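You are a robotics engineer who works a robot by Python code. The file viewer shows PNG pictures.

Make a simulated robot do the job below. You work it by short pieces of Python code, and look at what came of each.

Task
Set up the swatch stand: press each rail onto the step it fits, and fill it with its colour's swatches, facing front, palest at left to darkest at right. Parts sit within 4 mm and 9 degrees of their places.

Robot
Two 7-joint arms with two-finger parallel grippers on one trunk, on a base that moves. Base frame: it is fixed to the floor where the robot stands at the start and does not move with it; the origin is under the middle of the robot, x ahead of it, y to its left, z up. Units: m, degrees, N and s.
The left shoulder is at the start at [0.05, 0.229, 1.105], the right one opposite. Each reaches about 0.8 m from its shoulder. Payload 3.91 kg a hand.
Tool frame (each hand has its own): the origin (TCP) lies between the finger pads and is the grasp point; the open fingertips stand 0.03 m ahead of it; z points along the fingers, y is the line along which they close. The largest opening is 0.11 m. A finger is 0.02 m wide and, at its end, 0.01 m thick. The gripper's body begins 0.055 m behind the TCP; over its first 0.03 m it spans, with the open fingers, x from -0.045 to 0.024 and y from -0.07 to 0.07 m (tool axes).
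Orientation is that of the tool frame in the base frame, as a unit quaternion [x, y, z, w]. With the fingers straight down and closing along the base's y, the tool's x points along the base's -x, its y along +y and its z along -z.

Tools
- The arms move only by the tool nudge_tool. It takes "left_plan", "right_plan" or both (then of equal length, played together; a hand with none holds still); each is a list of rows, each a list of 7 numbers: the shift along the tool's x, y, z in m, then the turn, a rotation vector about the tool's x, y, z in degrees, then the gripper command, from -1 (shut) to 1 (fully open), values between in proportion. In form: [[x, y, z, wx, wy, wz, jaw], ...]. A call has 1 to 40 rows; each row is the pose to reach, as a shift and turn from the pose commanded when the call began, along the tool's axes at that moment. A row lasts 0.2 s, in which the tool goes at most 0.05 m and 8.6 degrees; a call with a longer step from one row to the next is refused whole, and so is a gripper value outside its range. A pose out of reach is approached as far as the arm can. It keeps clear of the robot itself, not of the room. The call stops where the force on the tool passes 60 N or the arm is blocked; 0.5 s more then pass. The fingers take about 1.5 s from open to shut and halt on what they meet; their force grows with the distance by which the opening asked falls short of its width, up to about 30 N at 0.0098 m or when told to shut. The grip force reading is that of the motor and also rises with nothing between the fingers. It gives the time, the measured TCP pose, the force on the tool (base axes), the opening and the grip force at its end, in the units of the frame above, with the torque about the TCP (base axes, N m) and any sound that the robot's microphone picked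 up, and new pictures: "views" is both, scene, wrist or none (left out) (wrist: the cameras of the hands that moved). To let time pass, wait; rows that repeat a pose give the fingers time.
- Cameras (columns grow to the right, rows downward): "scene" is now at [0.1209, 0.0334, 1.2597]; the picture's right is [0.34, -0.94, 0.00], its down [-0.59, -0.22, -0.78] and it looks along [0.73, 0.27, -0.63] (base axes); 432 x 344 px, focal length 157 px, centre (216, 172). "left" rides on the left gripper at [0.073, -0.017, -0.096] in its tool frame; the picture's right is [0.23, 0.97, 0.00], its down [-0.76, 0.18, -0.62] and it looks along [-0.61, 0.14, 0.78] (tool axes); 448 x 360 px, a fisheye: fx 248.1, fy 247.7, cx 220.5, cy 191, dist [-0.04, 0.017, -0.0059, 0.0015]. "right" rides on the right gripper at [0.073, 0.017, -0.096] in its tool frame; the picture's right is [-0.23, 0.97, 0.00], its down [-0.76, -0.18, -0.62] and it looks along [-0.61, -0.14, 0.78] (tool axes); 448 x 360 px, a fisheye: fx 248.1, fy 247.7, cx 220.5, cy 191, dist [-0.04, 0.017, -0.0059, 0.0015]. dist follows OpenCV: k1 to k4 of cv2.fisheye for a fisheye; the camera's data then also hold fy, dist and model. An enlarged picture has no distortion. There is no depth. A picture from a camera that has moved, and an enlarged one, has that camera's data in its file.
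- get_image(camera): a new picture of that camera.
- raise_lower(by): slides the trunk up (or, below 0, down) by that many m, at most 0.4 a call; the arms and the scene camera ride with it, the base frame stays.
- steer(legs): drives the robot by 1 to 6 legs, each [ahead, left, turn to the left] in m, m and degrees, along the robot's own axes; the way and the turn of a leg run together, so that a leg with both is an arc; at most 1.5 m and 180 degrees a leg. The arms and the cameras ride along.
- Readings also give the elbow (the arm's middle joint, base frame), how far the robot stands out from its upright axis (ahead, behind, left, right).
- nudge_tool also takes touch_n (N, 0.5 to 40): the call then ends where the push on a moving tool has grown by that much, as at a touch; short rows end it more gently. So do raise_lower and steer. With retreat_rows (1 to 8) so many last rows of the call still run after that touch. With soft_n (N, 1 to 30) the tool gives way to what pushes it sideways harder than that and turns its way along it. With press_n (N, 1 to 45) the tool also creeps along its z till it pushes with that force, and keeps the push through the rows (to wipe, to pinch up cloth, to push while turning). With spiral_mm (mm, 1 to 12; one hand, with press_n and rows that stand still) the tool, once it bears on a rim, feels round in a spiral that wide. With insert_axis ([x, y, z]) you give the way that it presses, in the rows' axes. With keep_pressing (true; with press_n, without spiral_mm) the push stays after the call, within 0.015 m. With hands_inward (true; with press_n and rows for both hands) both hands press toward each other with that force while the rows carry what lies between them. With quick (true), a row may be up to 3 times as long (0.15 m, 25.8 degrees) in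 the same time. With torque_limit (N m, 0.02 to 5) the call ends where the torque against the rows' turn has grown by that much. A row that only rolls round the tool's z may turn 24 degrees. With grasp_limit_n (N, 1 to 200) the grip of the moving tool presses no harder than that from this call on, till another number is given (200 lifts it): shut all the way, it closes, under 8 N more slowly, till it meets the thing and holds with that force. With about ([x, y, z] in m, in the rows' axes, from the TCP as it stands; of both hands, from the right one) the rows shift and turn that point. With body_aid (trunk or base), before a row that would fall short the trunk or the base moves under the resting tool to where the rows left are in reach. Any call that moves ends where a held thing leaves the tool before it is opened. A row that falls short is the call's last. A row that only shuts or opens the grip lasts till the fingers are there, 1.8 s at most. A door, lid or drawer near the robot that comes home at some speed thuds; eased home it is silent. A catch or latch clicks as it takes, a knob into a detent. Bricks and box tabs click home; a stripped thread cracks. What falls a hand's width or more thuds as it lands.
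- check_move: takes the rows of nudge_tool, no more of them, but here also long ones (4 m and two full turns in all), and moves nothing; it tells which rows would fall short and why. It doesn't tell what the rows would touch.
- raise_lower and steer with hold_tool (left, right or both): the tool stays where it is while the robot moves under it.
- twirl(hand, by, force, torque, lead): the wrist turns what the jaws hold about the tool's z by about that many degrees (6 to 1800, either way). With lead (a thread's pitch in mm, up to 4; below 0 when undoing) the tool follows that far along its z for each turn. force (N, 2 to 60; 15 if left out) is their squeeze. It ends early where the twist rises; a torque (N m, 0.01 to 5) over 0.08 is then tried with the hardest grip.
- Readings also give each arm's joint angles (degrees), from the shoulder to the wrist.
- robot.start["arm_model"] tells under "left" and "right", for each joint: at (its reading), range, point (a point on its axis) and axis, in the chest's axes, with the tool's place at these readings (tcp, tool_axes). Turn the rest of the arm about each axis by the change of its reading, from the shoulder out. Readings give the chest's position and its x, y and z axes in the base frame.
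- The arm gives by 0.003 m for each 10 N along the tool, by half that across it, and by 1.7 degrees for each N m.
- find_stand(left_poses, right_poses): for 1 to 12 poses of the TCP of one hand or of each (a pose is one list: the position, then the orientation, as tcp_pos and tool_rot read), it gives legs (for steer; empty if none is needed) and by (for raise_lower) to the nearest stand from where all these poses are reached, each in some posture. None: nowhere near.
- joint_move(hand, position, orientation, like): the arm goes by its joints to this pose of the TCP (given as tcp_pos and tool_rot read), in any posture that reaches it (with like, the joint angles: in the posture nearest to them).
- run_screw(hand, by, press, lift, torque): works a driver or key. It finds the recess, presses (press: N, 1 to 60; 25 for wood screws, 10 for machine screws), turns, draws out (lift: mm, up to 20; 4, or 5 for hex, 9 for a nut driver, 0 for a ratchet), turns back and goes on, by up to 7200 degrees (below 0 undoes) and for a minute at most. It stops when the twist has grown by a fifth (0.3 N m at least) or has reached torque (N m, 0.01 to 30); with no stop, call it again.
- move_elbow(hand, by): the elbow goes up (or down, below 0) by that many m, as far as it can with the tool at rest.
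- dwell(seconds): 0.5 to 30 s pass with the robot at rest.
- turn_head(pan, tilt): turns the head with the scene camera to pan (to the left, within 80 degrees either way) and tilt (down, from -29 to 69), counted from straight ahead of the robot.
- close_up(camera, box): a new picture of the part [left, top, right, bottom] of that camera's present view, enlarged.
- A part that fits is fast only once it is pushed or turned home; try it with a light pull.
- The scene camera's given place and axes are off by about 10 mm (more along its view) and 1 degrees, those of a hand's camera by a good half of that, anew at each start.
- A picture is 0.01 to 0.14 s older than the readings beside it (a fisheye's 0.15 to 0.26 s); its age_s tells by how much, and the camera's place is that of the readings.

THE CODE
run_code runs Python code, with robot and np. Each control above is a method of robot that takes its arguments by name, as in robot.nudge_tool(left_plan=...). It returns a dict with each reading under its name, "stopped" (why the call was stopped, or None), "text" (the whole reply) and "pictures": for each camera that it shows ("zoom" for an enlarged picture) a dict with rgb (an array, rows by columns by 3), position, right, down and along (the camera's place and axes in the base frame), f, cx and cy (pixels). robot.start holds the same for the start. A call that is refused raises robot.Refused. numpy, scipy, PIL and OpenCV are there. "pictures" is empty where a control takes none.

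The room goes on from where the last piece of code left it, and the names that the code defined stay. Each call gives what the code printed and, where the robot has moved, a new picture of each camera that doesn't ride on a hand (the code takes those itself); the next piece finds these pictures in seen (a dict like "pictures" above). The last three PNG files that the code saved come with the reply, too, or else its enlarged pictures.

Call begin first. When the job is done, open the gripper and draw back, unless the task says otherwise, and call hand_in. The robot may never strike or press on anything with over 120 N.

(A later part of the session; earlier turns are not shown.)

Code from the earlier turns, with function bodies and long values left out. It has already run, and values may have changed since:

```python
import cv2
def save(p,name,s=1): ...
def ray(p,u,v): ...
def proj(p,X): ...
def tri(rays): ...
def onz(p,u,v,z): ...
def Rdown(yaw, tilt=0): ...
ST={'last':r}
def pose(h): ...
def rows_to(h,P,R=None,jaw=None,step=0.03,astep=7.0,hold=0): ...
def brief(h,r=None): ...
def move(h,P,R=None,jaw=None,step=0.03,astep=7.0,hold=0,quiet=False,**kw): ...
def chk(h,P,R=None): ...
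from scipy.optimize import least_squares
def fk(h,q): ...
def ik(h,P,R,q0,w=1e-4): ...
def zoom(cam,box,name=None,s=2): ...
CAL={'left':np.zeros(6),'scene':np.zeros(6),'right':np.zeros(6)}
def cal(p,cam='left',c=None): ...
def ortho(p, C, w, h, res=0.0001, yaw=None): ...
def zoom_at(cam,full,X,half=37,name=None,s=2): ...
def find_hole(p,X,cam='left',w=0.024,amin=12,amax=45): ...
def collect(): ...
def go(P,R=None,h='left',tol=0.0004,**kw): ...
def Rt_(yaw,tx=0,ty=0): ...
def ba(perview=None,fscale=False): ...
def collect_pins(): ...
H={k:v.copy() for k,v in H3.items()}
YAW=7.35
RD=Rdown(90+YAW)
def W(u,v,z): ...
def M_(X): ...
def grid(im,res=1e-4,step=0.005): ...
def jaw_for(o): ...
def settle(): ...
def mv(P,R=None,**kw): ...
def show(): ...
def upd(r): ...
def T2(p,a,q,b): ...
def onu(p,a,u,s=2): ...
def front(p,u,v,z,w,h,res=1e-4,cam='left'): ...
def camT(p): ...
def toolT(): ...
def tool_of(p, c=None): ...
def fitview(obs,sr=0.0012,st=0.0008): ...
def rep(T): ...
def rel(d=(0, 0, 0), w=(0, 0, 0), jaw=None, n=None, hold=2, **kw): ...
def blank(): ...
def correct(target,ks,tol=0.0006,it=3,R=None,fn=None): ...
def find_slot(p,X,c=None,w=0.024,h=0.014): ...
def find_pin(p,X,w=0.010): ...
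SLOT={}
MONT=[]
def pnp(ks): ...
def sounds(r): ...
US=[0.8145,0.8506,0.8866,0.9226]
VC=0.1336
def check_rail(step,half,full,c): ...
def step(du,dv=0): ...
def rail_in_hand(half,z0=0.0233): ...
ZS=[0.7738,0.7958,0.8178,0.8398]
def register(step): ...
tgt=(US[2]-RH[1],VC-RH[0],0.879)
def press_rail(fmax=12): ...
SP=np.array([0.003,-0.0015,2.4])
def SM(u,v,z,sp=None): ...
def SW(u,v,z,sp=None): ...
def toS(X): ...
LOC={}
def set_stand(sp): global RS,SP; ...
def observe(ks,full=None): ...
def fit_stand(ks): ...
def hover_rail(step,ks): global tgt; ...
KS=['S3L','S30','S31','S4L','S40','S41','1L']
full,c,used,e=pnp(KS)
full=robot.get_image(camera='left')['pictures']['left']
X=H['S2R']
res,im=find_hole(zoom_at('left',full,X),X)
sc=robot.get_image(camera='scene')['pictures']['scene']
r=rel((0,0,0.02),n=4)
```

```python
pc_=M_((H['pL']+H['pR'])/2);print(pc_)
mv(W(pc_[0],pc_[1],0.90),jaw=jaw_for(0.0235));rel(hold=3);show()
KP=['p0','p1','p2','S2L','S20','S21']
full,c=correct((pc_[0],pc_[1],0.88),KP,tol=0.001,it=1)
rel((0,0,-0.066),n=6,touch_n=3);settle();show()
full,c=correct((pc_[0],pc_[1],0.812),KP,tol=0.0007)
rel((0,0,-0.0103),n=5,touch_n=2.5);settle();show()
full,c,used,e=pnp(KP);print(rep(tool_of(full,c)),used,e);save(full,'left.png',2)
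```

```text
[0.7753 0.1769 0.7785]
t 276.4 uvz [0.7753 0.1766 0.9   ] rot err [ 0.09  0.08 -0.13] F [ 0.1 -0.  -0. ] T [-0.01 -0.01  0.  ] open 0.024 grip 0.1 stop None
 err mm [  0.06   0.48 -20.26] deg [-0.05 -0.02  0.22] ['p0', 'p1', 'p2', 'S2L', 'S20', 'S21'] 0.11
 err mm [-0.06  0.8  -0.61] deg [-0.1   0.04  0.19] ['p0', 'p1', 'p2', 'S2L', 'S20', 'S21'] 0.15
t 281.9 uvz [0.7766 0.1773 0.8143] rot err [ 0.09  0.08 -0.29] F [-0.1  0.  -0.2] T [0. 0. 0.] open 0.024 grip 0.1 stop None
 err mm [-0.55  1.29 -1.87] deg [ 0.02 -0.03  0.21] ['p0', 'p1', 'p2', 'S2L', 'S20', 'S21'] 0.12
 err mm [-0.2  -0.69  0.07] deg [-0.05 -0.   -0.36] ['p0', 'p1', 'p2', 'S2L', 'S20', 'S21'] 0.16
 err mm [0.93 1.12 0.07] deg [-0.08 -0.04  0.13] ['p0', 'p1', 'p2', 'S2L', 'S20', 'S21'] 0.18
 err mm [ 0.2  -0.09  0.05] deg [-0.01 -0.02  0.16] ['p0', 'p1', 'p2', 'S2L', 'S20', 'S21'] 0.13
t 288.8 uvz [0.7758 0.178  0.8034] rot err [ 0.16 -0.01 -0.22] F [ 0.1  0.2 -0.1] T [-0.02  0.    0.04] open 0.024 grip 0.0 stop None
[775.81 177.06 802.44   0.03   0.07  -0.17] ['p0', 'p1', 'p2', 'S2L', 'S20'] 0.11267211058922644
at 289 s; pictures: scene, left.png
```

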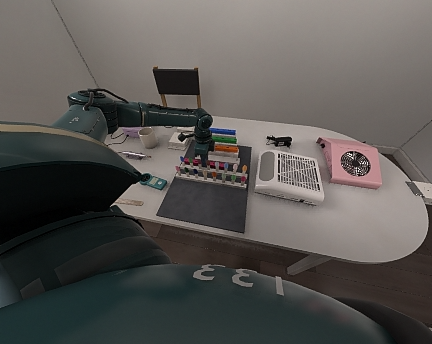

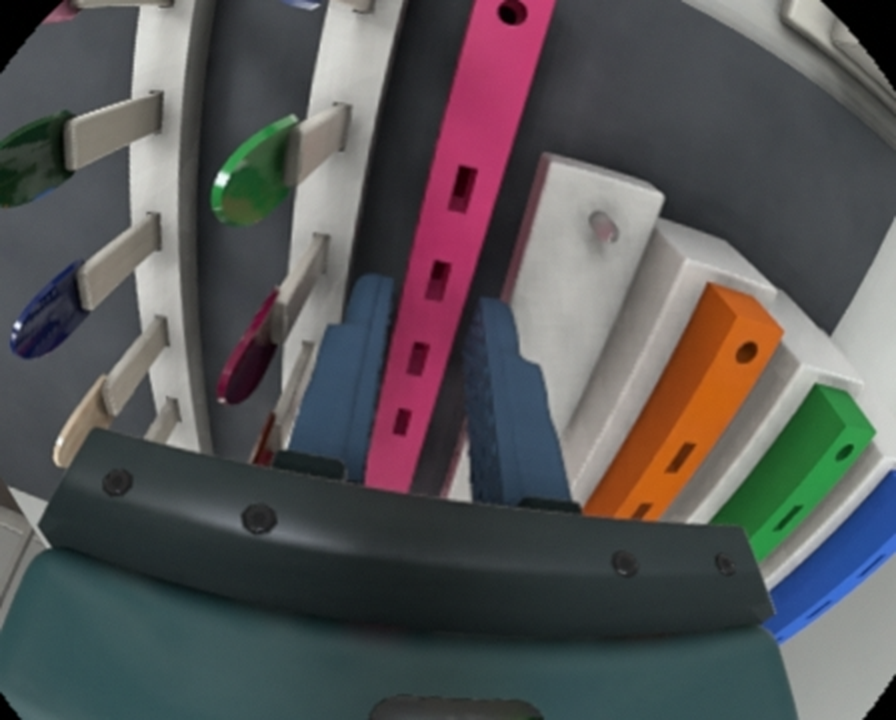

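```python
r=rel(jaw=-1,hold=3);show()
rel((0,0,0.02),n=4);settle();show()
RH=rail_in_hand(0.091)
assert abs(RH[2]-0.0237)<0.002 and abs(RH[4])<0.02
rel((0,0,0.035),n=3);settle()
tgt=SM(US[0]-RH[1],VC-RH[0],ZS[0]+0.0143+0.018+RH[2]+0.005)
mv(W(tgt[0],tgt[1],0.856),RS,step=0.015);mv(W(tgt[0],tgt[1],tgt[2]+0.005),RS);show()
KS=['S2L','S20','S21','S3L','S30','S31','S32']
full,c=correct(tgt,KS,tol=0.0007,R=RS);save(np.hstack(MONT),'h.png');save(full,'left.png',2);print(tgt)
```

```text
t 290.0 uvz [0.7758 0.178  0.8035] rot err [ 0.16 -0.01 -0.22] F [-0.2 -0.   0.2] T [-0.05  0.02 -0.01] open 0.0177 grip 30.0 stop None
t 292.1 uvz [0.7752 0.1778 0.8225] rot err [ 0.16 -0.01 -0.22] F [-0.3  0.1 -0.7] T [-0.01 -0.03  0.04] open 0.0177 grip 30.2 stop None
rail top centre in tool mm [-0.56  0.15 24.63] yaw,pitch deg [-0.12  0.37] ['L', '0', '1', '2', '3'] 0.7
t 298.2 uvz [0.8185 0.1291 0.8409] rot err [0.1  0.24 2.31] F [ 0.1  0.3 -0.4] T [0.03 0.02 0.06] open 0.0177 grip 30.3 stop None
 err mm [-0.22  0.06 -3.96] deg [-0.03 -0.28  0.05] ['S2L', 'S20', 'S21', 'S3L', 'S30', 'S31', 'S32'] 0.09
 err mm [-0.3   0.03  0.26] deg [-0.08 -0.26  0.05] ['S2L', 'S20', 'S21', 'S3L', 'S30', 'S31', 'S32'] 0.11
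[0.8181 0.129  0.8357]
at 300 s; pictures: scene, h.png, left.png
```

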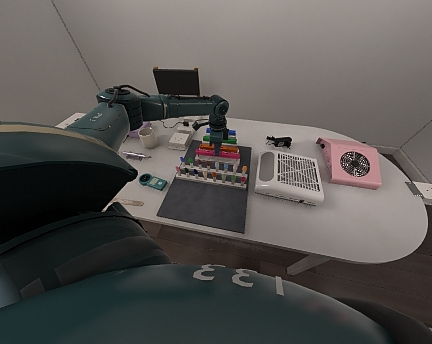

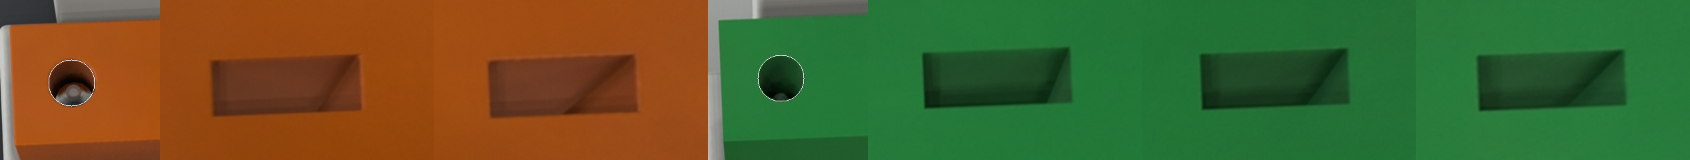

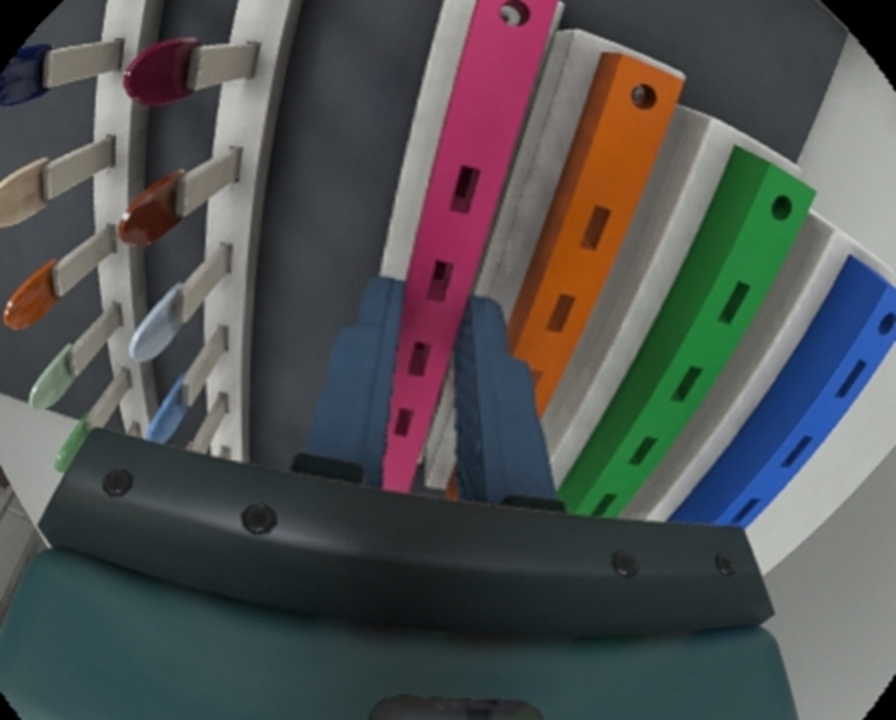

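```python
r=rel((0,0,-0.0098),n=9,touch_n=2.5);print(sounds(r));settle();show()
full,c,used,e=pnp(KS);print(rep(tool_of(full,c)),tgt,used,e)
zoom_at('left',full,H['1L']+[0,0,0.01],name='a.png')
sc=robot.get_image(camera='scene')['pictures']['scene'];zoom_at('scene',sc,W(0.84,0.13,0.80),half=36,name='b.png',s=2.5)
```

```text
[]
t 302.9 uvz [0.8185 0.128  0.8265] rot err [0.1  0.24 2.31] F [-0.2  0.2 -0.4] T [-0.03 -0.02 -0.05] open 0.0177 grip 29.9 stop None
[818.99 128.58 825.84   0.05   0.28   2.4 ] [0.8181 0.129  0.8357] ['S2L', 'S20', 'S21', 'S3L', 'S30', 'S31', 'S32'] 0.10225252412886243
at 303 s; pictures: scene, a.png, b.png
```

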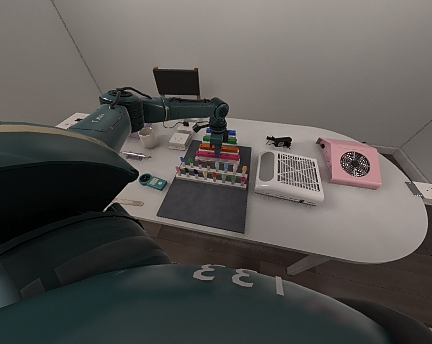

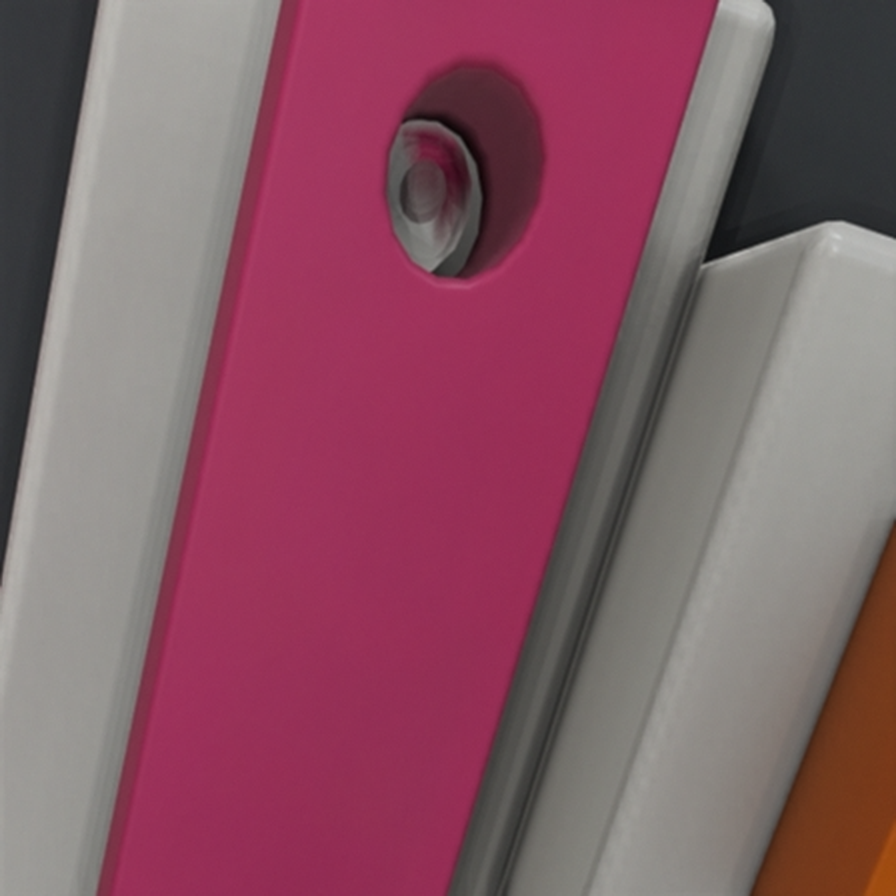

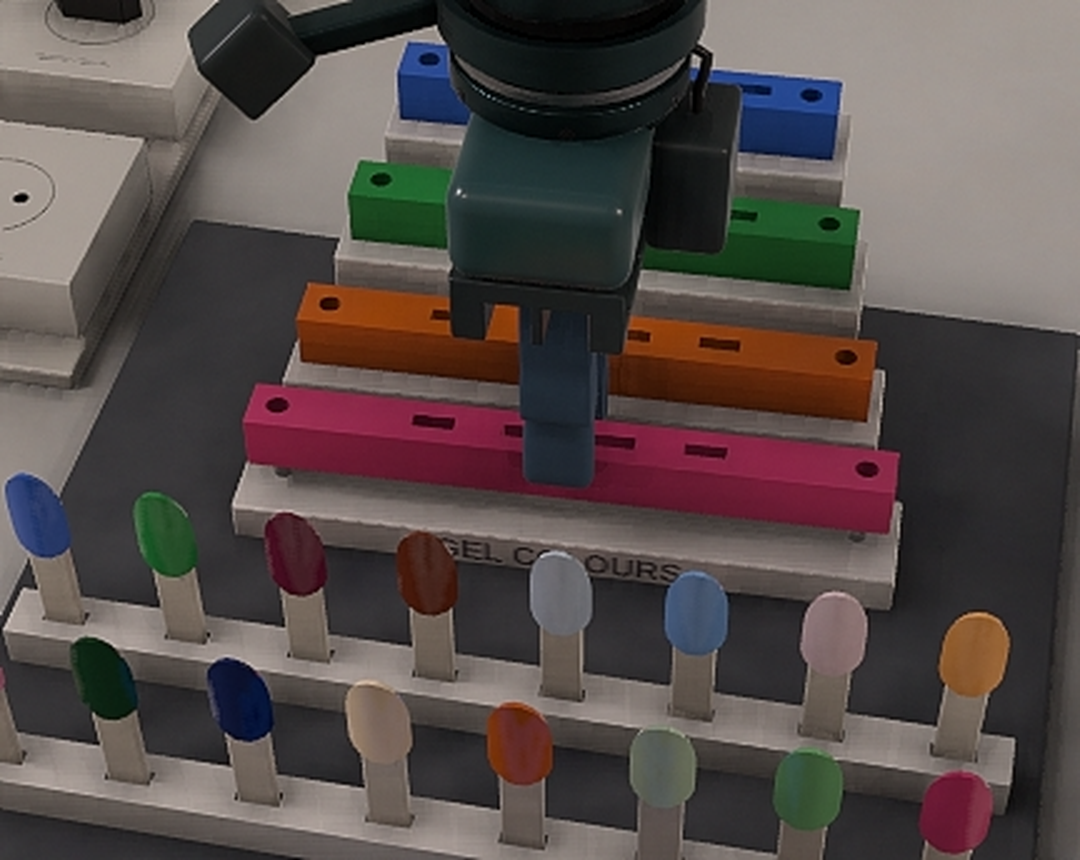

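```python
r=rel(jaw=jaw_for(0.0235),hold=4);show();print(sounds(r))
rel((0,0,0.004));settle()
full,c,used,e=pnp(KS);errs=[]
for k in ('S10','S11','S12','S13'):
    X=SLOT[k];z=zoom_at('left',full,X);res,im=find_slot(z,X)
    if res: errs.append(M_(onz(cal(z,c=c),*res[0],X[2]))-M_(X))
print(np.array(errs)*1e3);assert len(errs)>=3 and np.abs(errs).max()<0.002
r=rel(jaw=-1,hold=2);show()
rel((0,0,-0.004),n=3,touch_n=3);show()
press_rail(9)
r=rel((0,0,0.02),n=4);print(sounds(r));rel((0,0,0.08));mv(W(0.83,0.13,0.94));show()
rel(jaw=1,hold=4);settle()
save(robot.get_image(camera='left')['pictures']['left'],'left.png',2)
```

```text
t 304.5 uvz [0.8185 0.1278 0.8266] rot err [ 0.08 -0.09  2.31] F [ 0.2  0.1 -0.3] T [0.01 0.01 0.02] open 0.0234 grip 0.1 stop None
[]
[[-0.0021 -0.3703  0.    ]
 [-0.0819 -0.3548  0.    ]
 [-0.0552 -0.4543  0.    ]
 [ 0.1071 -0.4145  0.    ]]
t 307.2 uvz [0.8197 0.1281 0.8304] rot err [ 0.08 -0.09  2.31] F [-0.2 -0.2  0.2] T [ 0.01 -0.    0.04] open 0.0 grip 22.8 stop None
t 308.4 uvz [0.8189 0.1294 0.8272] rot err [ 0.08 -0.09  2.31] F [0.1 0.  0.1] T [-0.03 -0.02 -0.03] open 0.0 grip 23.9 stop None
t 309.3 uvz [0.8188 0.129  0.8252] rot err [ 0.08 -0.09  2.31] F [-0.2  0.3 -0.3] T [ 0.    0.01 -0.02] open 0.0 grip 23.2 stop None
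t 310.2 uvz [0.8189 0.1291 0.8247] rot err [ 0.08 -0.09  2.31] F [-0.   0.4  0.3] T [-0.01 -0.03  0.  ] open 0.0 grip 22.8 stop None
t 311.1 uvz [0.8185 0.1287 0.8221] rot err [ 0.08 -0.09  2.31] F [-0.1 -0.2 -0.3] T [-0.02 -0.02  0.03] open 0.0 grip 23.7 stop None
t 312.0 uvz [0.8194 0.1293 0.8213] rot err [ 0.08 -0.09  2.31] F [-0.2  0.1 -0.3] T [-0.02  0.03  0.01] open 0.0 grip 23.4 stop None
t 312.9 uvz [0.8184 0.1293 0.821 ] rot err [ 0.08 -0.09  2.31] F [-0.2  1.8  2.9] T [ 0.01 -0.   -0.01] open 0.0 grip 23.6 stop None
['heard: snap']
t 313.8 uvz [0.8184 0.1292 0.821 ] rot err [ 0.08 -0.09  2.38] F [-2.   2.6  6.3] T [-0.01  0.04 -0.02] open 0.0 grip 23.3 stop None
t 314.7 uvz [0.8184 0.1293 0.821 ] rot err [ 0.08 -0.09  2.38] F [-2.2  3.3  9.5] T [ 0.06  0.1  -0.03] open 0.0 grip 23.2 stop None
[]
t 318.7 uvz [0.8302 0.1278 0.938 ] rot err [0.   0.   0.35] F [-0.   0.1  0.4] T [-0.02  0.01 -0.02] open 0.0 grip 23.6 stop None
at 322 s; pictures: scene, left.png
```

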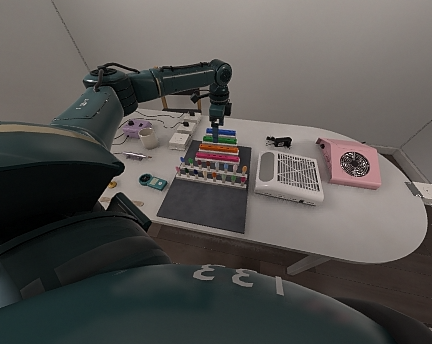

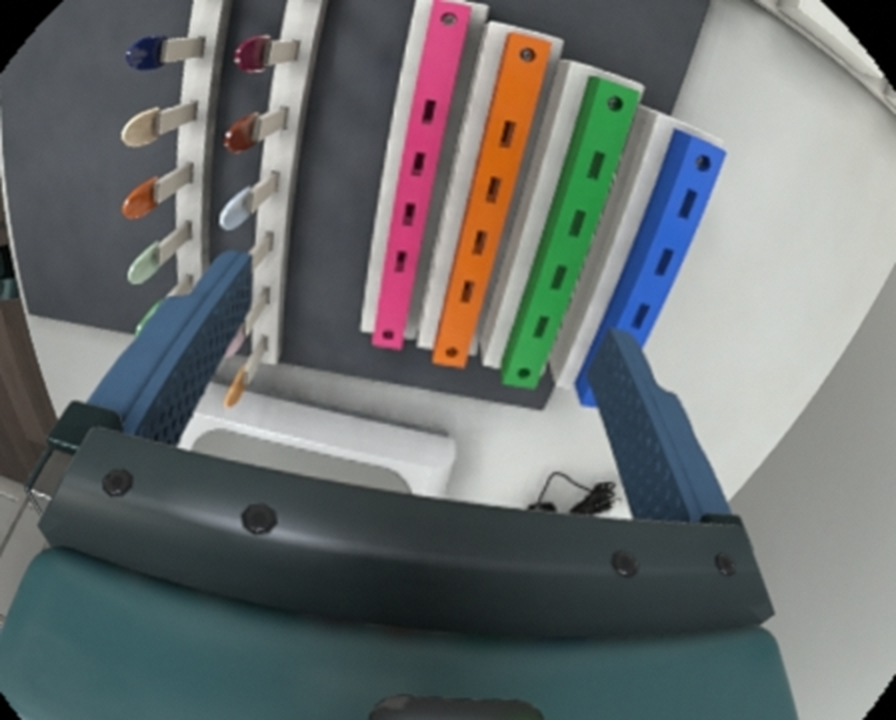

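```python
mv(W(0.76,0.13,0.99),jaw=1)
print(ST['last']['chest position'])
r=upd(robot.raise_lower(by=-0.03,touch_n=8));print(r['stopped'],r['chest position']);show()
step(0.08);show()
for P in [SW(0.9226,0.09,0.97),SW(0.9226,0.09,0.91),W(0.685,0.266,0.85),W(0.685,0.0,0.85),W(0.685,0.266,0.94),W(0.74,0.0,0.94)]: print(chk('left',P,RD))
print(ST['last']['left_joint angles'])
```

```text
[0.1686, 0.0417, 1.1574]
None [0.167, 0.0407, 1.1274]
t 326.7 uvz [0.7602 0.1289 0.9584] rot err [-0.15  0.17 -0.38] F [ 0.4 -0.9 -0.6] T [-0.02  0.02  0.02] open 0.1097 grip 0.0 stop None
None [0.2479, 0.0526, -19.5] [0.2468, 0.0513, 1.1282]
t 329.1 uvz [0.8405 0.1275 0.9593] rot err [-0.15  0.17 -0.38] F [ 0.  -0.7 -0.1] T [-0.03  0.   -0.02] open 0.1097 grip 0.0 stop None
every row is in reach
every row is in reach
every row is in reach
every row is in reach
every row is in reach
every row is in reach
[89.9, 63.9, -86.1, 93.8, 90.4, -93.8, -33.3]
at 329 s; pictures: scene
```

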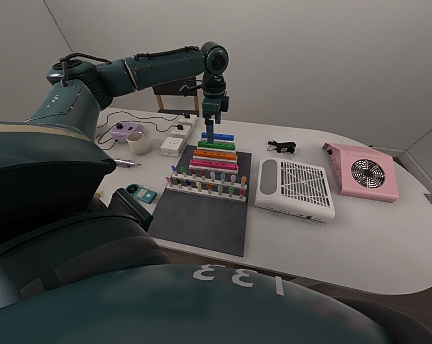

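```python
SK=['S%d%s'%(s,i) for s in (1,2,3,4) for i in 'L0123R']
V2=[];O2=[]
def collect2():
    full,obs=observe(SK);vi=len(V2);V2.append(full)
    for z,uv,k in obs: O2.append((vi,k,z,uv))
    print(len(obs))
for P,R in [(W(0.85,0.14,0.93),RS),(W(0.90,0.12,0.93),RS),(W(0.86,0.08,0.93),Rdown(45)),(W(0.88,0.13,0.94),Rdown(10))]:
    mv(P,R);collect2()
```

```text
24
21
20
23
at 338 s; pictures: scene, 1102_zoom.png, 1103_zoom.png, 1104_zoom.png
```

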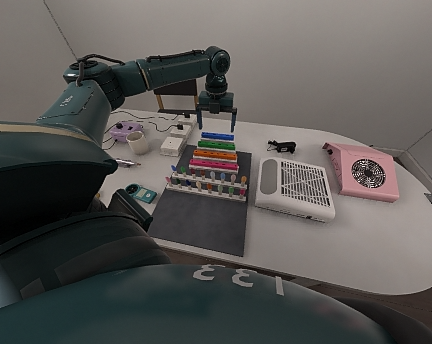

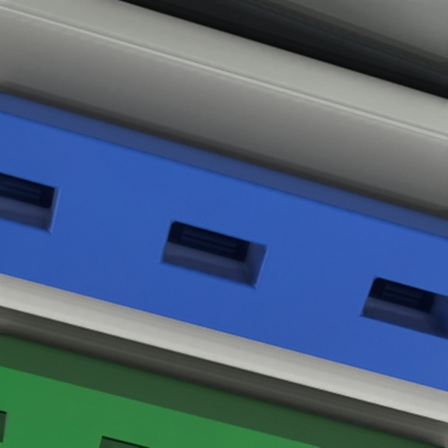

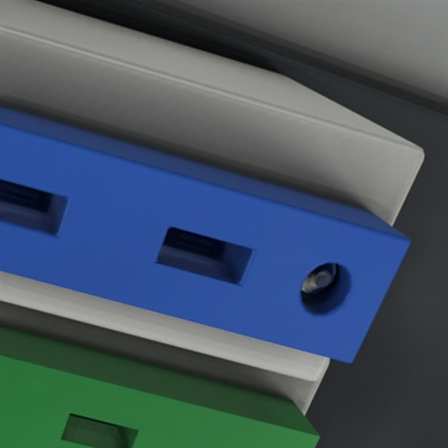

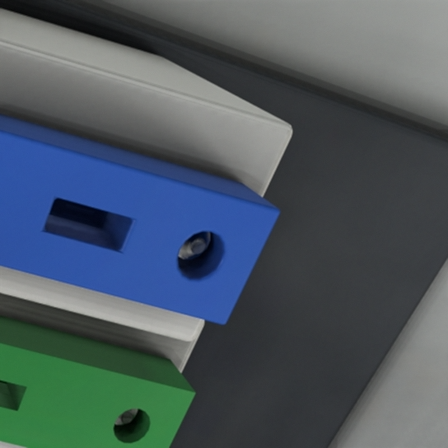

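```python
def railpt(k,rp):
    s=int(k[1])-1;u,v,z=LOC[k];x=rp[s];dv=v-VC
    return SW(u+x[0]-dv*x[3],v+x[1],z+x[2]+dv*x[4])
def f(x):
    rp=x[:20].reshape(4,5);pv=x[20:].reshape(-1,6);res=[]
    for vi,k,z,uv in O2:
        o,d=ray(cal(z,c=CAL['left']+pv[vi]),*uv);v=railpt(k,rp)-o;res.append((v-d*(v@d))/1e-4)
    return np.r_[np.concatenate(res),(pv/np.r_[[0.0012]*3,[0.0008]*3]).ravel(),(rp/[0.001,0.001,0.001,0.01,0.01]).ravel()]
s=least_squares(f,np.zeros(20+6*len(V2)),x_scale=1e-3,loss='soft_l1',f_scale=1.5)
RP=s.x[:20].reshape(4,5);print(RP*[1e3,1e3,1e3,57.3,57.3]);print(s.x[20:].reshape(-1,6)*[57.3,57.3,57.3,1e3,1e3,1e3])
rr=np.linalg.norm(s.fun[:3*len(O2)].reshape(-1,3),axis=1)*0.1;print(np.sqrt((rr**2).mean()),[(o[0],o[1],e.round(2)) for o,e in zip(O2,rr) if e>0.2])
mv(W(0.80,0.12,0.95),Rdown(55));mv(W(0.735,0.12,0.93))
```

```text
[[ 0.1103  0.0069  0.4312  0.0285 -0.0559]
 [ 0.0601 -0.0622  0.4805  0.0284 -0.0183]
 [ 0.1119 -0.1173  0.6199 -0.0625 -0.0969]
 [-0.421   0.3797  0.3364 -0.0933 -0.1042]]
[[-0.0181  0.0048  0.1103  0.6977  0.2253  0.894 ]
 [-0.0335 -0.0362 -0.0688 -0.2533  0.0417  0.2827]
 [-0.0096  0.0001 -0.0295 -0.3198  0.1708  0.3212]
 [ 0.0383 -0.0359 -0.04   -0.7254 -0.3633  0.2121]]
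0.0501647881990889 []
at 343 s; pictures: scene
```

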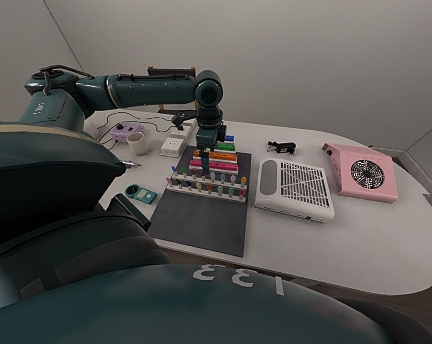

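```python
LOC0=dict(LOC)
for k in SK: LOC[k]=tuple(toS(railpt(k,RP)))
set_stand(SP)
RV=[]
def rackview(ks,pts,half=60):
    full,c,used,e=pnp(ks);print(used,round(e,2),rep(tool_of(full,c)),rep(tool_of(full)))
    zs=[zoom_at('left',full,X,half=half) for X in pts];RV.append((full,c,zs));return full,c,zs
full,c,zs=rackview(['S10','S12','S1R','S20','S22','S30','S40'],[W(0.712,0.17,0.775),W(0.712,0.09,0.775),W(0.712,0.01,0.775)])
mv(W(0.70,0.22,0.93))
full,c,zs=rackview(['S1L','S10','S12','S1R','S2L','S20','S3L','S4L'],[W(0.712,0.25,0.775),W(0.712,0.17,0.775),W(0.712,0.09,0.775)])
ims=[]
for (full,c,zs),vs in zip(RV,[(0.17,0.09,0.01),(0.25,0.17,0.09)]):
    ims.append(np.hstack([grid(ortho(cal(z,c=c),W(0.7125,v,0.7745),0.08,0.085,res=1.6e-4)[0],1.6e-4,0.01) for z,v in zip(zs,vs)]))
save(np.vstack(ims),'h.png')
```

```text
['S10', 'S12', 'S1R', 'S20', 'S22', 'S30', 'S40'] 0.05 [735.33 118.87 929.94   0.01   0.1   -0.24] [735.35 118.92 931.19   0.02   0.09  -0.22]
['S1L', 'S12', 'S1R', 'S2L', 'S20', 'S3L', 'S4L'] 0.09 [699.97 220.01 928.35   0.4    0.23   0.19] [699.11 221.31 928.62   0.43   0.27   0.15]
at 346 s; pictures: scene, h.png
```

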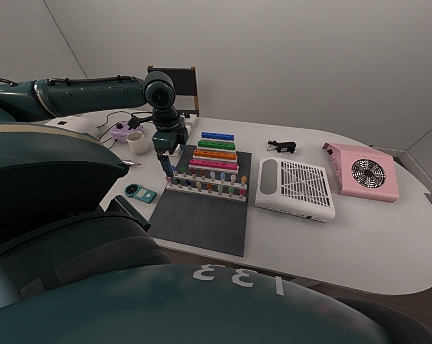

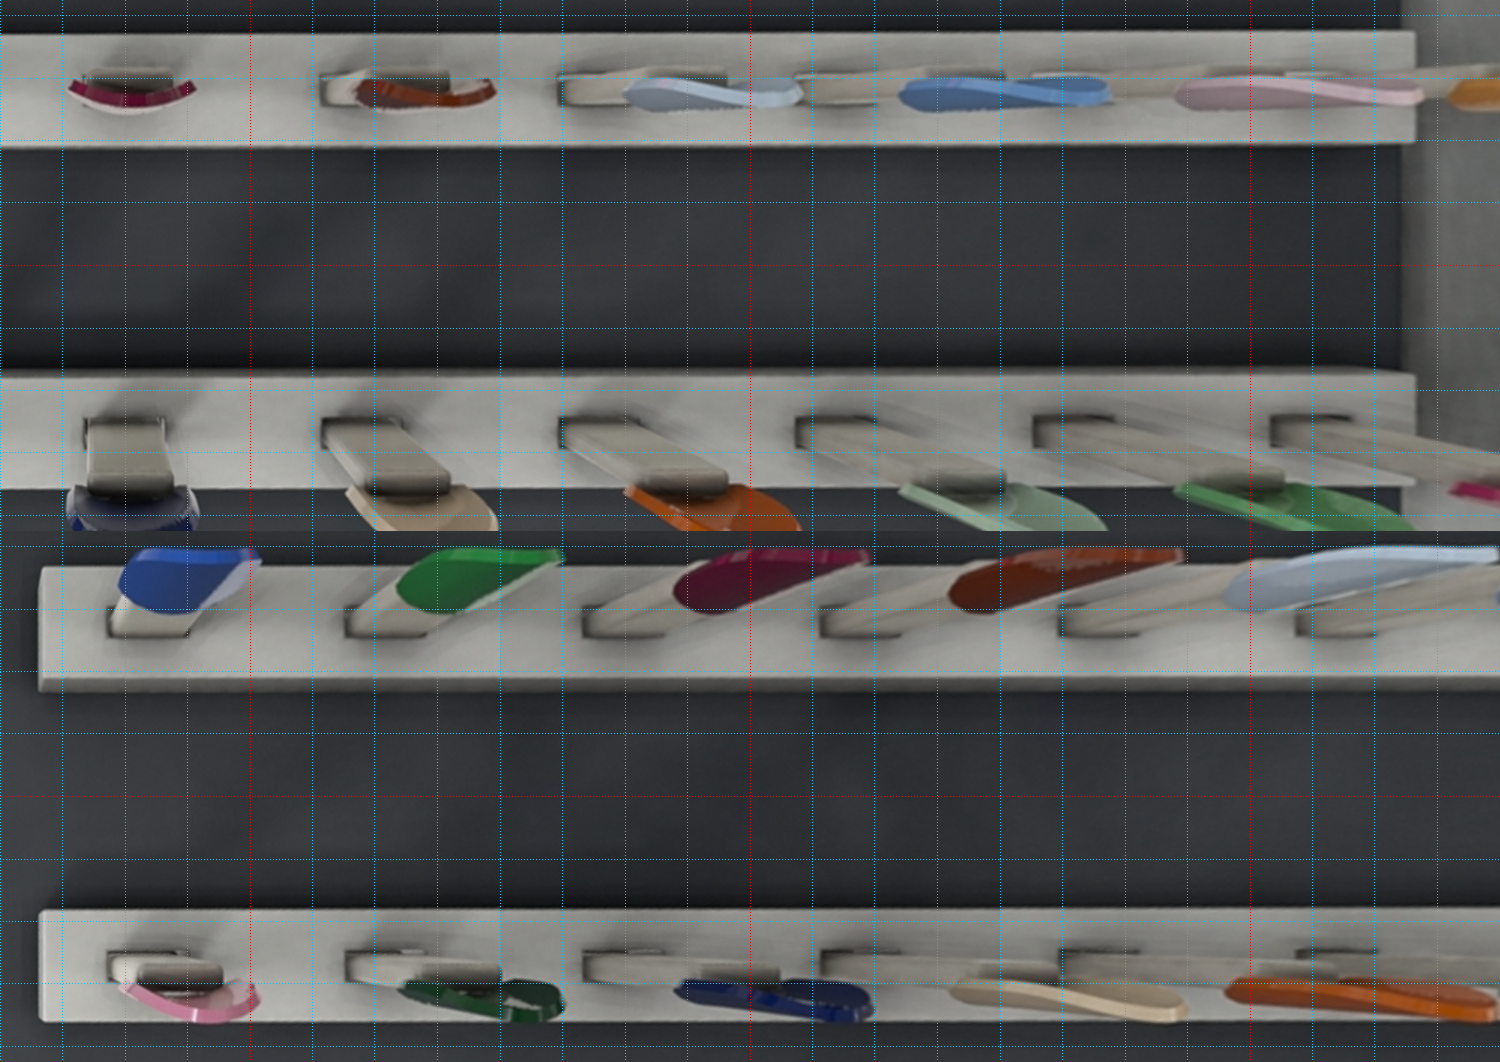

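```python
def rackpos(n):
    i=int(n[1]);return np.array([(0.7403 if n[0]=='B' else 0.6854)+0.0005*i/7,0.2662-0.038*i])
ZG=0.8215;RR=Rdown(90+YAW+0.1)
def est():
    # mean of the two independent pose readings
    full=robot.get_image(camera='left')['pictures']['left'];T=tool_of(full);return (M_(T[:3,3])+M_(pose('left')[0]))/2,T,full
def visible(ks,full,n=6):
    T=tool_of(full);Ti=np.linalg.inv(T);out=[];pc=cal(full)
    for k in ks:
        X=SLOT[k] if k in SLOT else H[k];u,v=proj(pc,X)[0]
        if 12<u<436 and 12<v<215+0.11*u-10: out.append(k)
    return out
FILLED=set()
def free_marks(): return [k for k in SK if k not in FILLED]
n='B2';rp=rackpos(n);tg=np.r_[rp[0]-0.0013,rp[1],ZG]
mv(W(tg[0],tg[1],0.91),RR,jaw=jaw_for(0.02));rel(hold=3);mv(W(tg[0],tg[1],0.875),RR)
KR=['S1L','S10','S11','S2L','S20','S3L','S30']
full,c=correct((tg[0],tg[1],0.872),KR,R=RR,tol=0.001,it=2)
rel((0,0,ZG-0.872),n=6,touch_n=3);settle();show()
full,c=correct(tg,KR,R=RR,tol=0.0007,it=2)
save(full,'left.png',2);T=tool_of(full,c);print(rep(T))
zoom_at('left',full,W(rp[0],rp[1],0.79),half=45,name='a.png')
```

```text
err mm [-0.7   0.77 -4.13] deg [ 0.16  0.02 -0.06] ['S1L', 'S10', 'S11', 'S2L', 'S20', 'S3L', 'S30'] 0.08
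 err mm [0.72 0.61 0.41] deg [-0.25  0.06  0.43] ['S1L', 'S10', 'S11', 'S2L', 'S20', 'S3L', 'S30'] 0.06
 err mm [ 0.74  0.29 -0.13] deg [ 0.17  0.07 -0.06] ['S1L', 'S10', 'S11', 'S2L', 'S20', 'S3L', 'S30'] 0.06
t 356.9 uvz [0.7373 0.1907 0.8218] rot err [-0.09 -0.08  0.11] F [0.  0.  0.1] T [-0.   -0.02  0.02] open 0.0208 grip 0.0 stop None
 err mm [1.11 0.49 0.46] deg [ 0.2   0.06 -0.01] ['S1L', 'S10', 'S11', 'S2L', 'S20', 'S3L', 'S30'] 0.05
 err mm [ 0.35 -0.6  -0.57] deg [ 0.17  0.07 -0.08] ['S1L', 'S10', 'S11', 'S2L', 'S20', 'S3L', 'S30'] 0.06
[738.79 190.8  822.07  -0.17  -0.07   0.18]
at 358 s; pictures: scene, left.png, a.png
```

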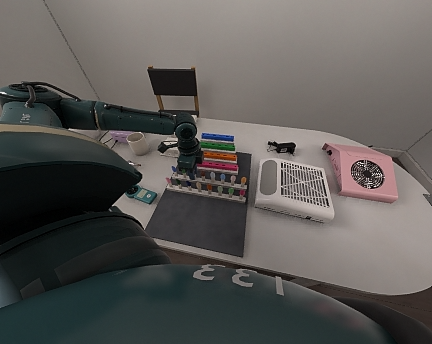

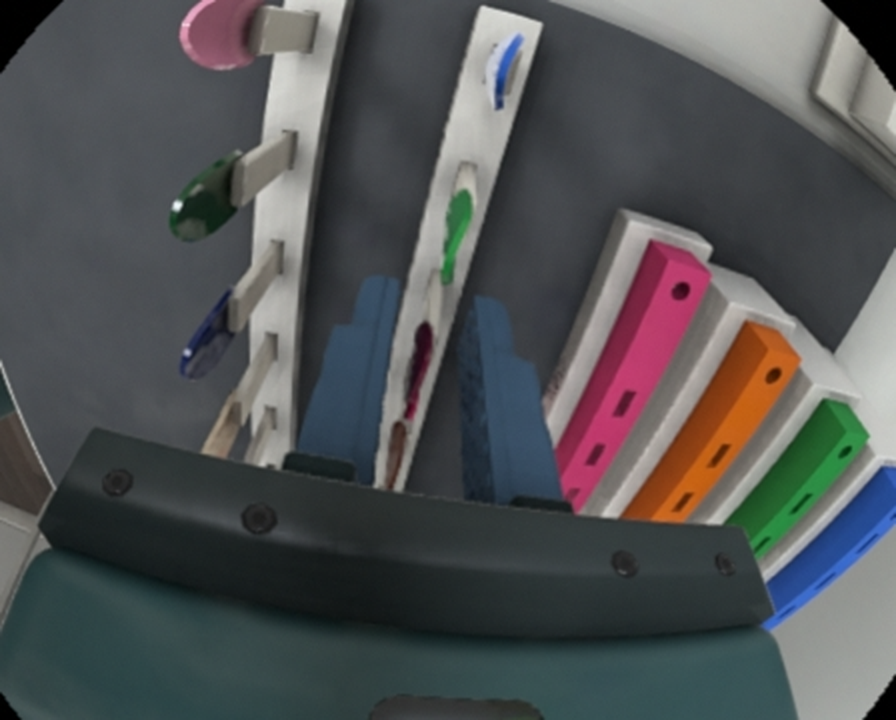

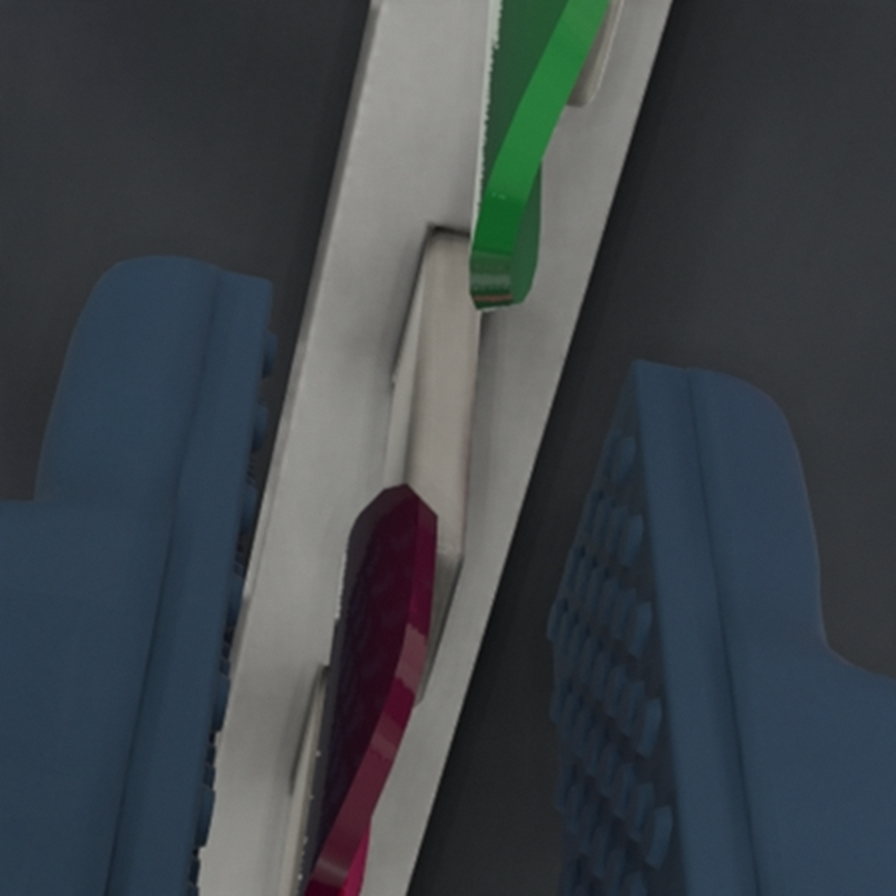

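```python
r=rel(jaw=-1,hold=4);show();print(sounds(r))
full,c,used,e=pnp(KR);TG=tool_of(full,c);print(rep(TG))
zoom_at('left',full,W(rp[0],rp[1],0.79),half=45,name='a.png')
r=rel((0,0,0.02),n=10,touch_n=3);show();print(sounds(r))
full=robot.get_image(camera='left')['pictures']['left'];T=tool_of(full)
zoom_at('left',full,(T@[0,0,0.045,1])[:3],half=37,name='b.png')
```

```text
t 359.9 uvz [0.7398 0.1915 0.8221] rot err [0.   0.   0.19] F [ 1.6 -0.   0. ] T [-0.01 -0.14 -0.04] open 0.0049 grip 29.9 stop None
[]
[739.56 190.31 821.91   0.01  -0.04   0.19]
t 361.2 uvz [0.7406 0.1914 0.825 ] rot err [0.1  0.24 0.03] F [-0.2  0.6  0.2] T [-0.01 -0.09 -0.04] open 0.0049 grip 30.4 stop stopped in row 4 (left hand): the force on the tool changed by as much as was asked; the commanded pose now lies on the row's line, as far along as the tool got
[]
at 361 s; pictures: scene, a.png, b.png
```

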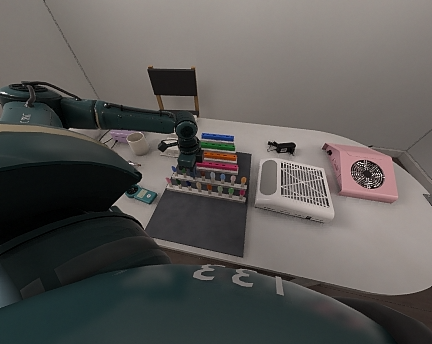

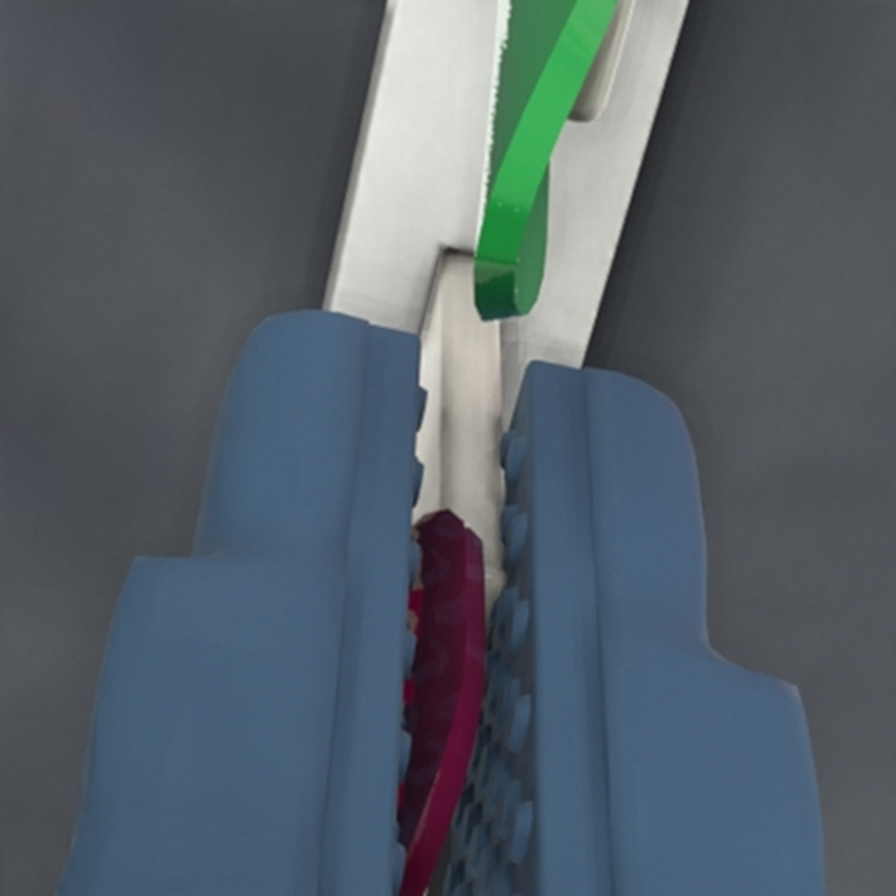

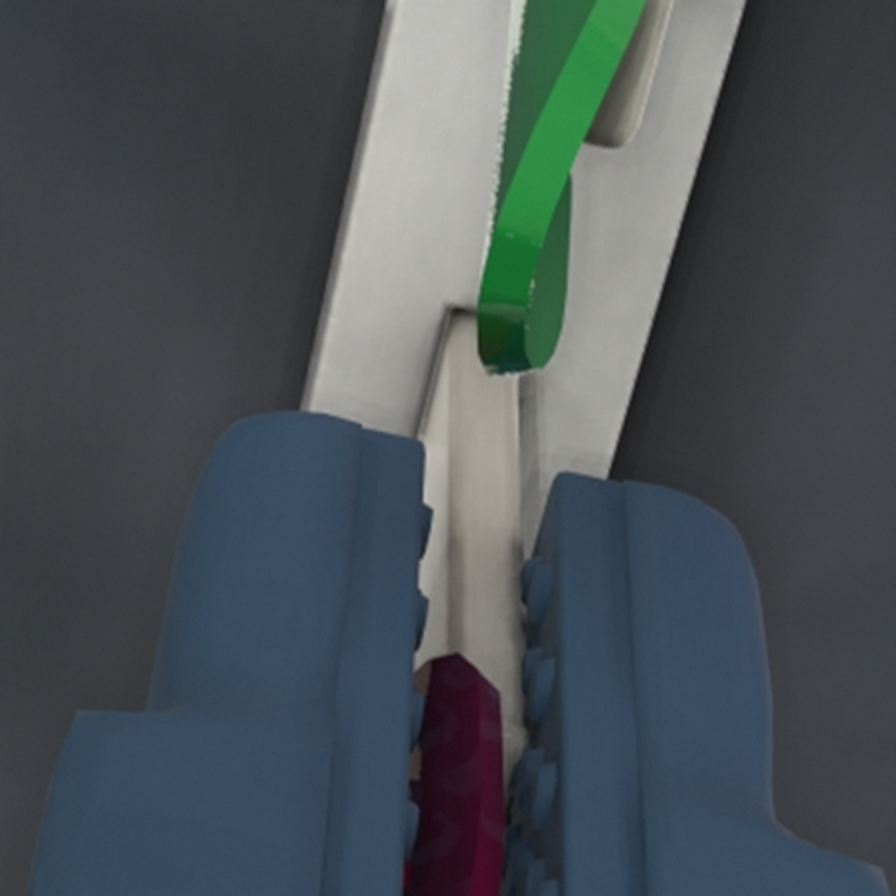

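```python
for i in range(5):
    r=rel((0,0,0.003),n=2,hold=3);show()
    if np.linalg.norm(ST['last']['left_mean force'])>4: break
full=robot.get_image(camera='left')['pictures']['left'];T=tool_of(full)
zoom_at('left',full,(T@[0,0,0.045,1])[:3],half=37,name='b.png')
sc=robot.get_image(camera='scene')['pictures']['scene'];zoom_at('scene',sc,W(0.74,0.19,0.79),half=36,name='a.png',s=2.5)
```

```text
t 362.2 uvz [0.7416 0.191  0.8294] rot err [ 0.16 -0.01  0.03] F [ 2.7 -0.  -1.8] T [ 0.01 -0.16 -0.02] open 0.0049 grip 29.8 stop None
t 363.3 uvz [0.7387 0.1905 0.8313] rot err [ 0.16 -0.01  0.03] F [ 2.8  0.8 -1.9] T [ 0.04 -0.15 -0.02] open 0.0049 grip 29.5 stop None
t 364.4 uvz [0.7393 0.1914 0.8348] rot err [ 0.16 -0.01  0.03] F [ 2.1 -0.2 -1.7] T [-0.   -0.16  0.01] open 0.0049 grip 30.2 stop None
t 365.5 uvz [0.7384 0.1909 0.8372] rot err [0.18 0.31 0.19] F [ 0.3 -0.2  0. ] T [ 0.04 -0.01  0.04] open 0.0049 grip 30.0 stop None
t 366.6 uvz [0.7403 0.1909 0.8414] rot err [0.18 0.31 0.19] F [-0.1  0.1 -0.1] T [-0.01  0.03  0.01] open 0.0049 grip 29.5 stop None
at 367 s; pictures: scene, b.png, a.png
```

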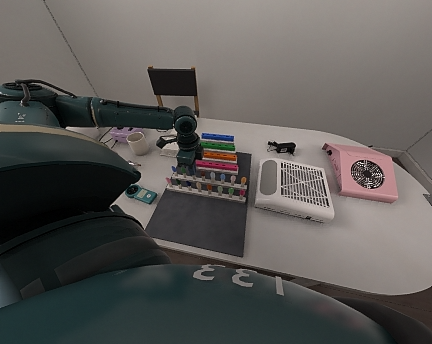

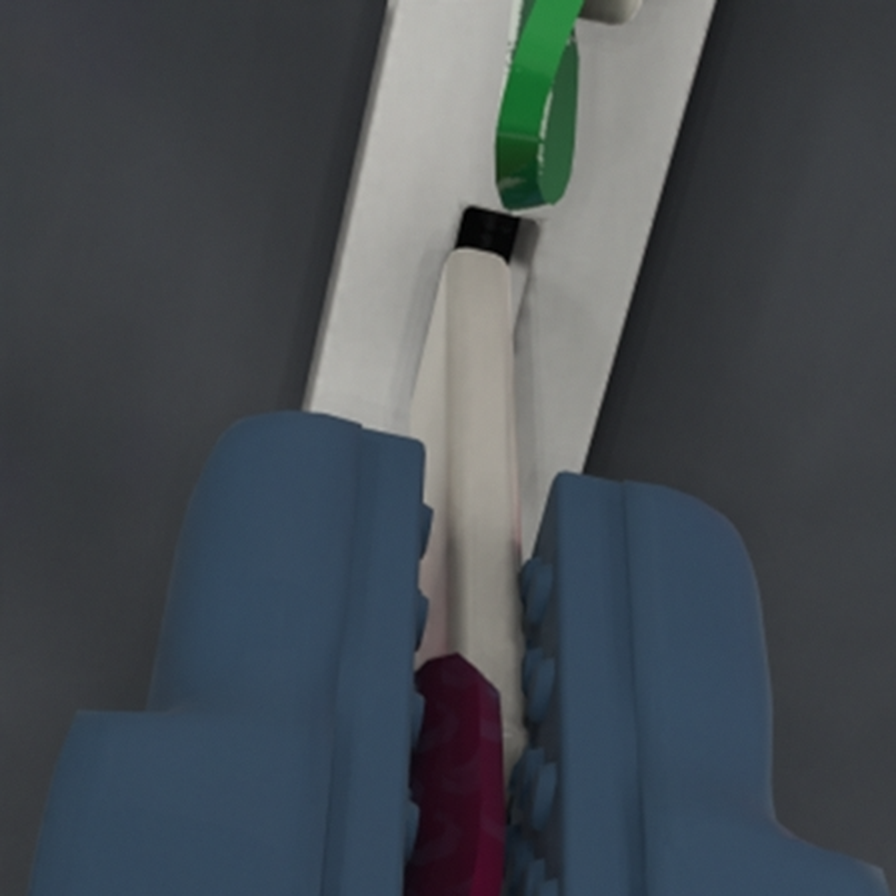

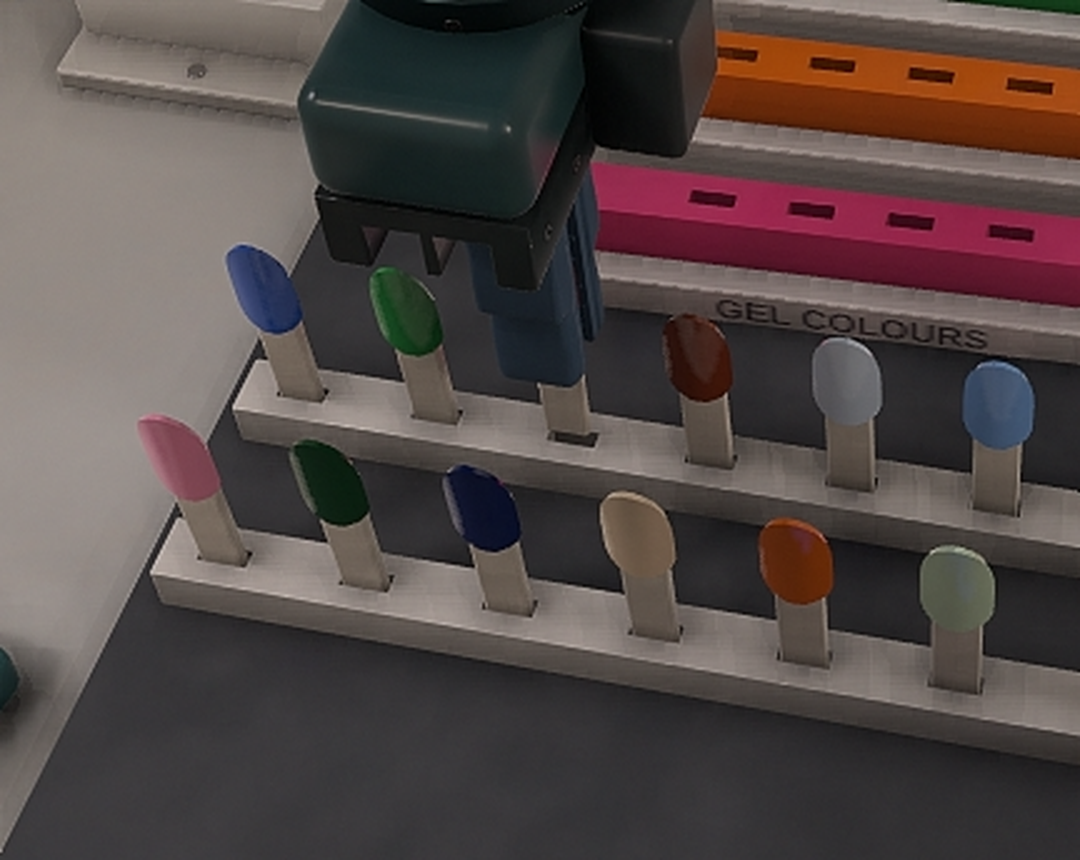

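```python
rel((0,0,0.072),n=4)
sl=M_(SLOT['S13']);mv(W(0.782,sl[1],0.912),RS);mv(W(0.782,sl[1],0.862),RS);show()
def tool_ortho(p,zt,w=0.024,h=0.014,res=5e-5,x0=0,y0=0):
    # view on the tool's plane z=zt; picture right = -x (mat right), up = +y (mat ahead)
    T=tool_of(p);nw,nh=int(round(w/res)),int(round(h/res));j,i=np.meshgrid(np.arange(nw),np.arange(nh))
    f=lambda j,i:np.stack([x0-(np.asarray(j)-(nw-1)/2)*res,y0-(np.asarray(i)-(nh-1)/2)*res,np.full(np.shape(j),zt)],-1)
    X=f(j,i).reshape(-1,3)@T[:3,:3].T+T[:3,3]
    uv=proj(cal(p),X).reshape(nh,nw,2).astype(np.float32)-0.5
    return cv2.remap(p['rgb'],uv[...,0],uv[...,1],cv2.INTER_CUBIC),f
ZT=TG[2,3]-0.7606;print(ZT)
full=robot.get_image(camera='left')['pictures']['left'];T=tool_of(full)
z=zoom_at('left',full,(T@[0,0,0.05,1])[:3],half=37,name='b.png')
im,f=tool_ortho(z,ZT,0.04,0.02);save(grid(im,5e-5,0.002),'h.png',1.5)
sc=robot.get_image(camera='scene')['pictures']['scene'];zoom_at('scene',sc,W(0.78,sl[1],0.81),half=36,name='a.png',s=2.5)
```

```text
t 372.0 uvz [0.7817 0.0844 0.8635] rot err [-0.16  0.01  2.31] F [ 0.1 -0.1 -0.2] T [ 0.04 -0.02  0.  ] open 0.0049 grip 29.9 stop None
0.06131424682713005
at 372 s; pictures: scene, b.png, h.png, a.png
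```

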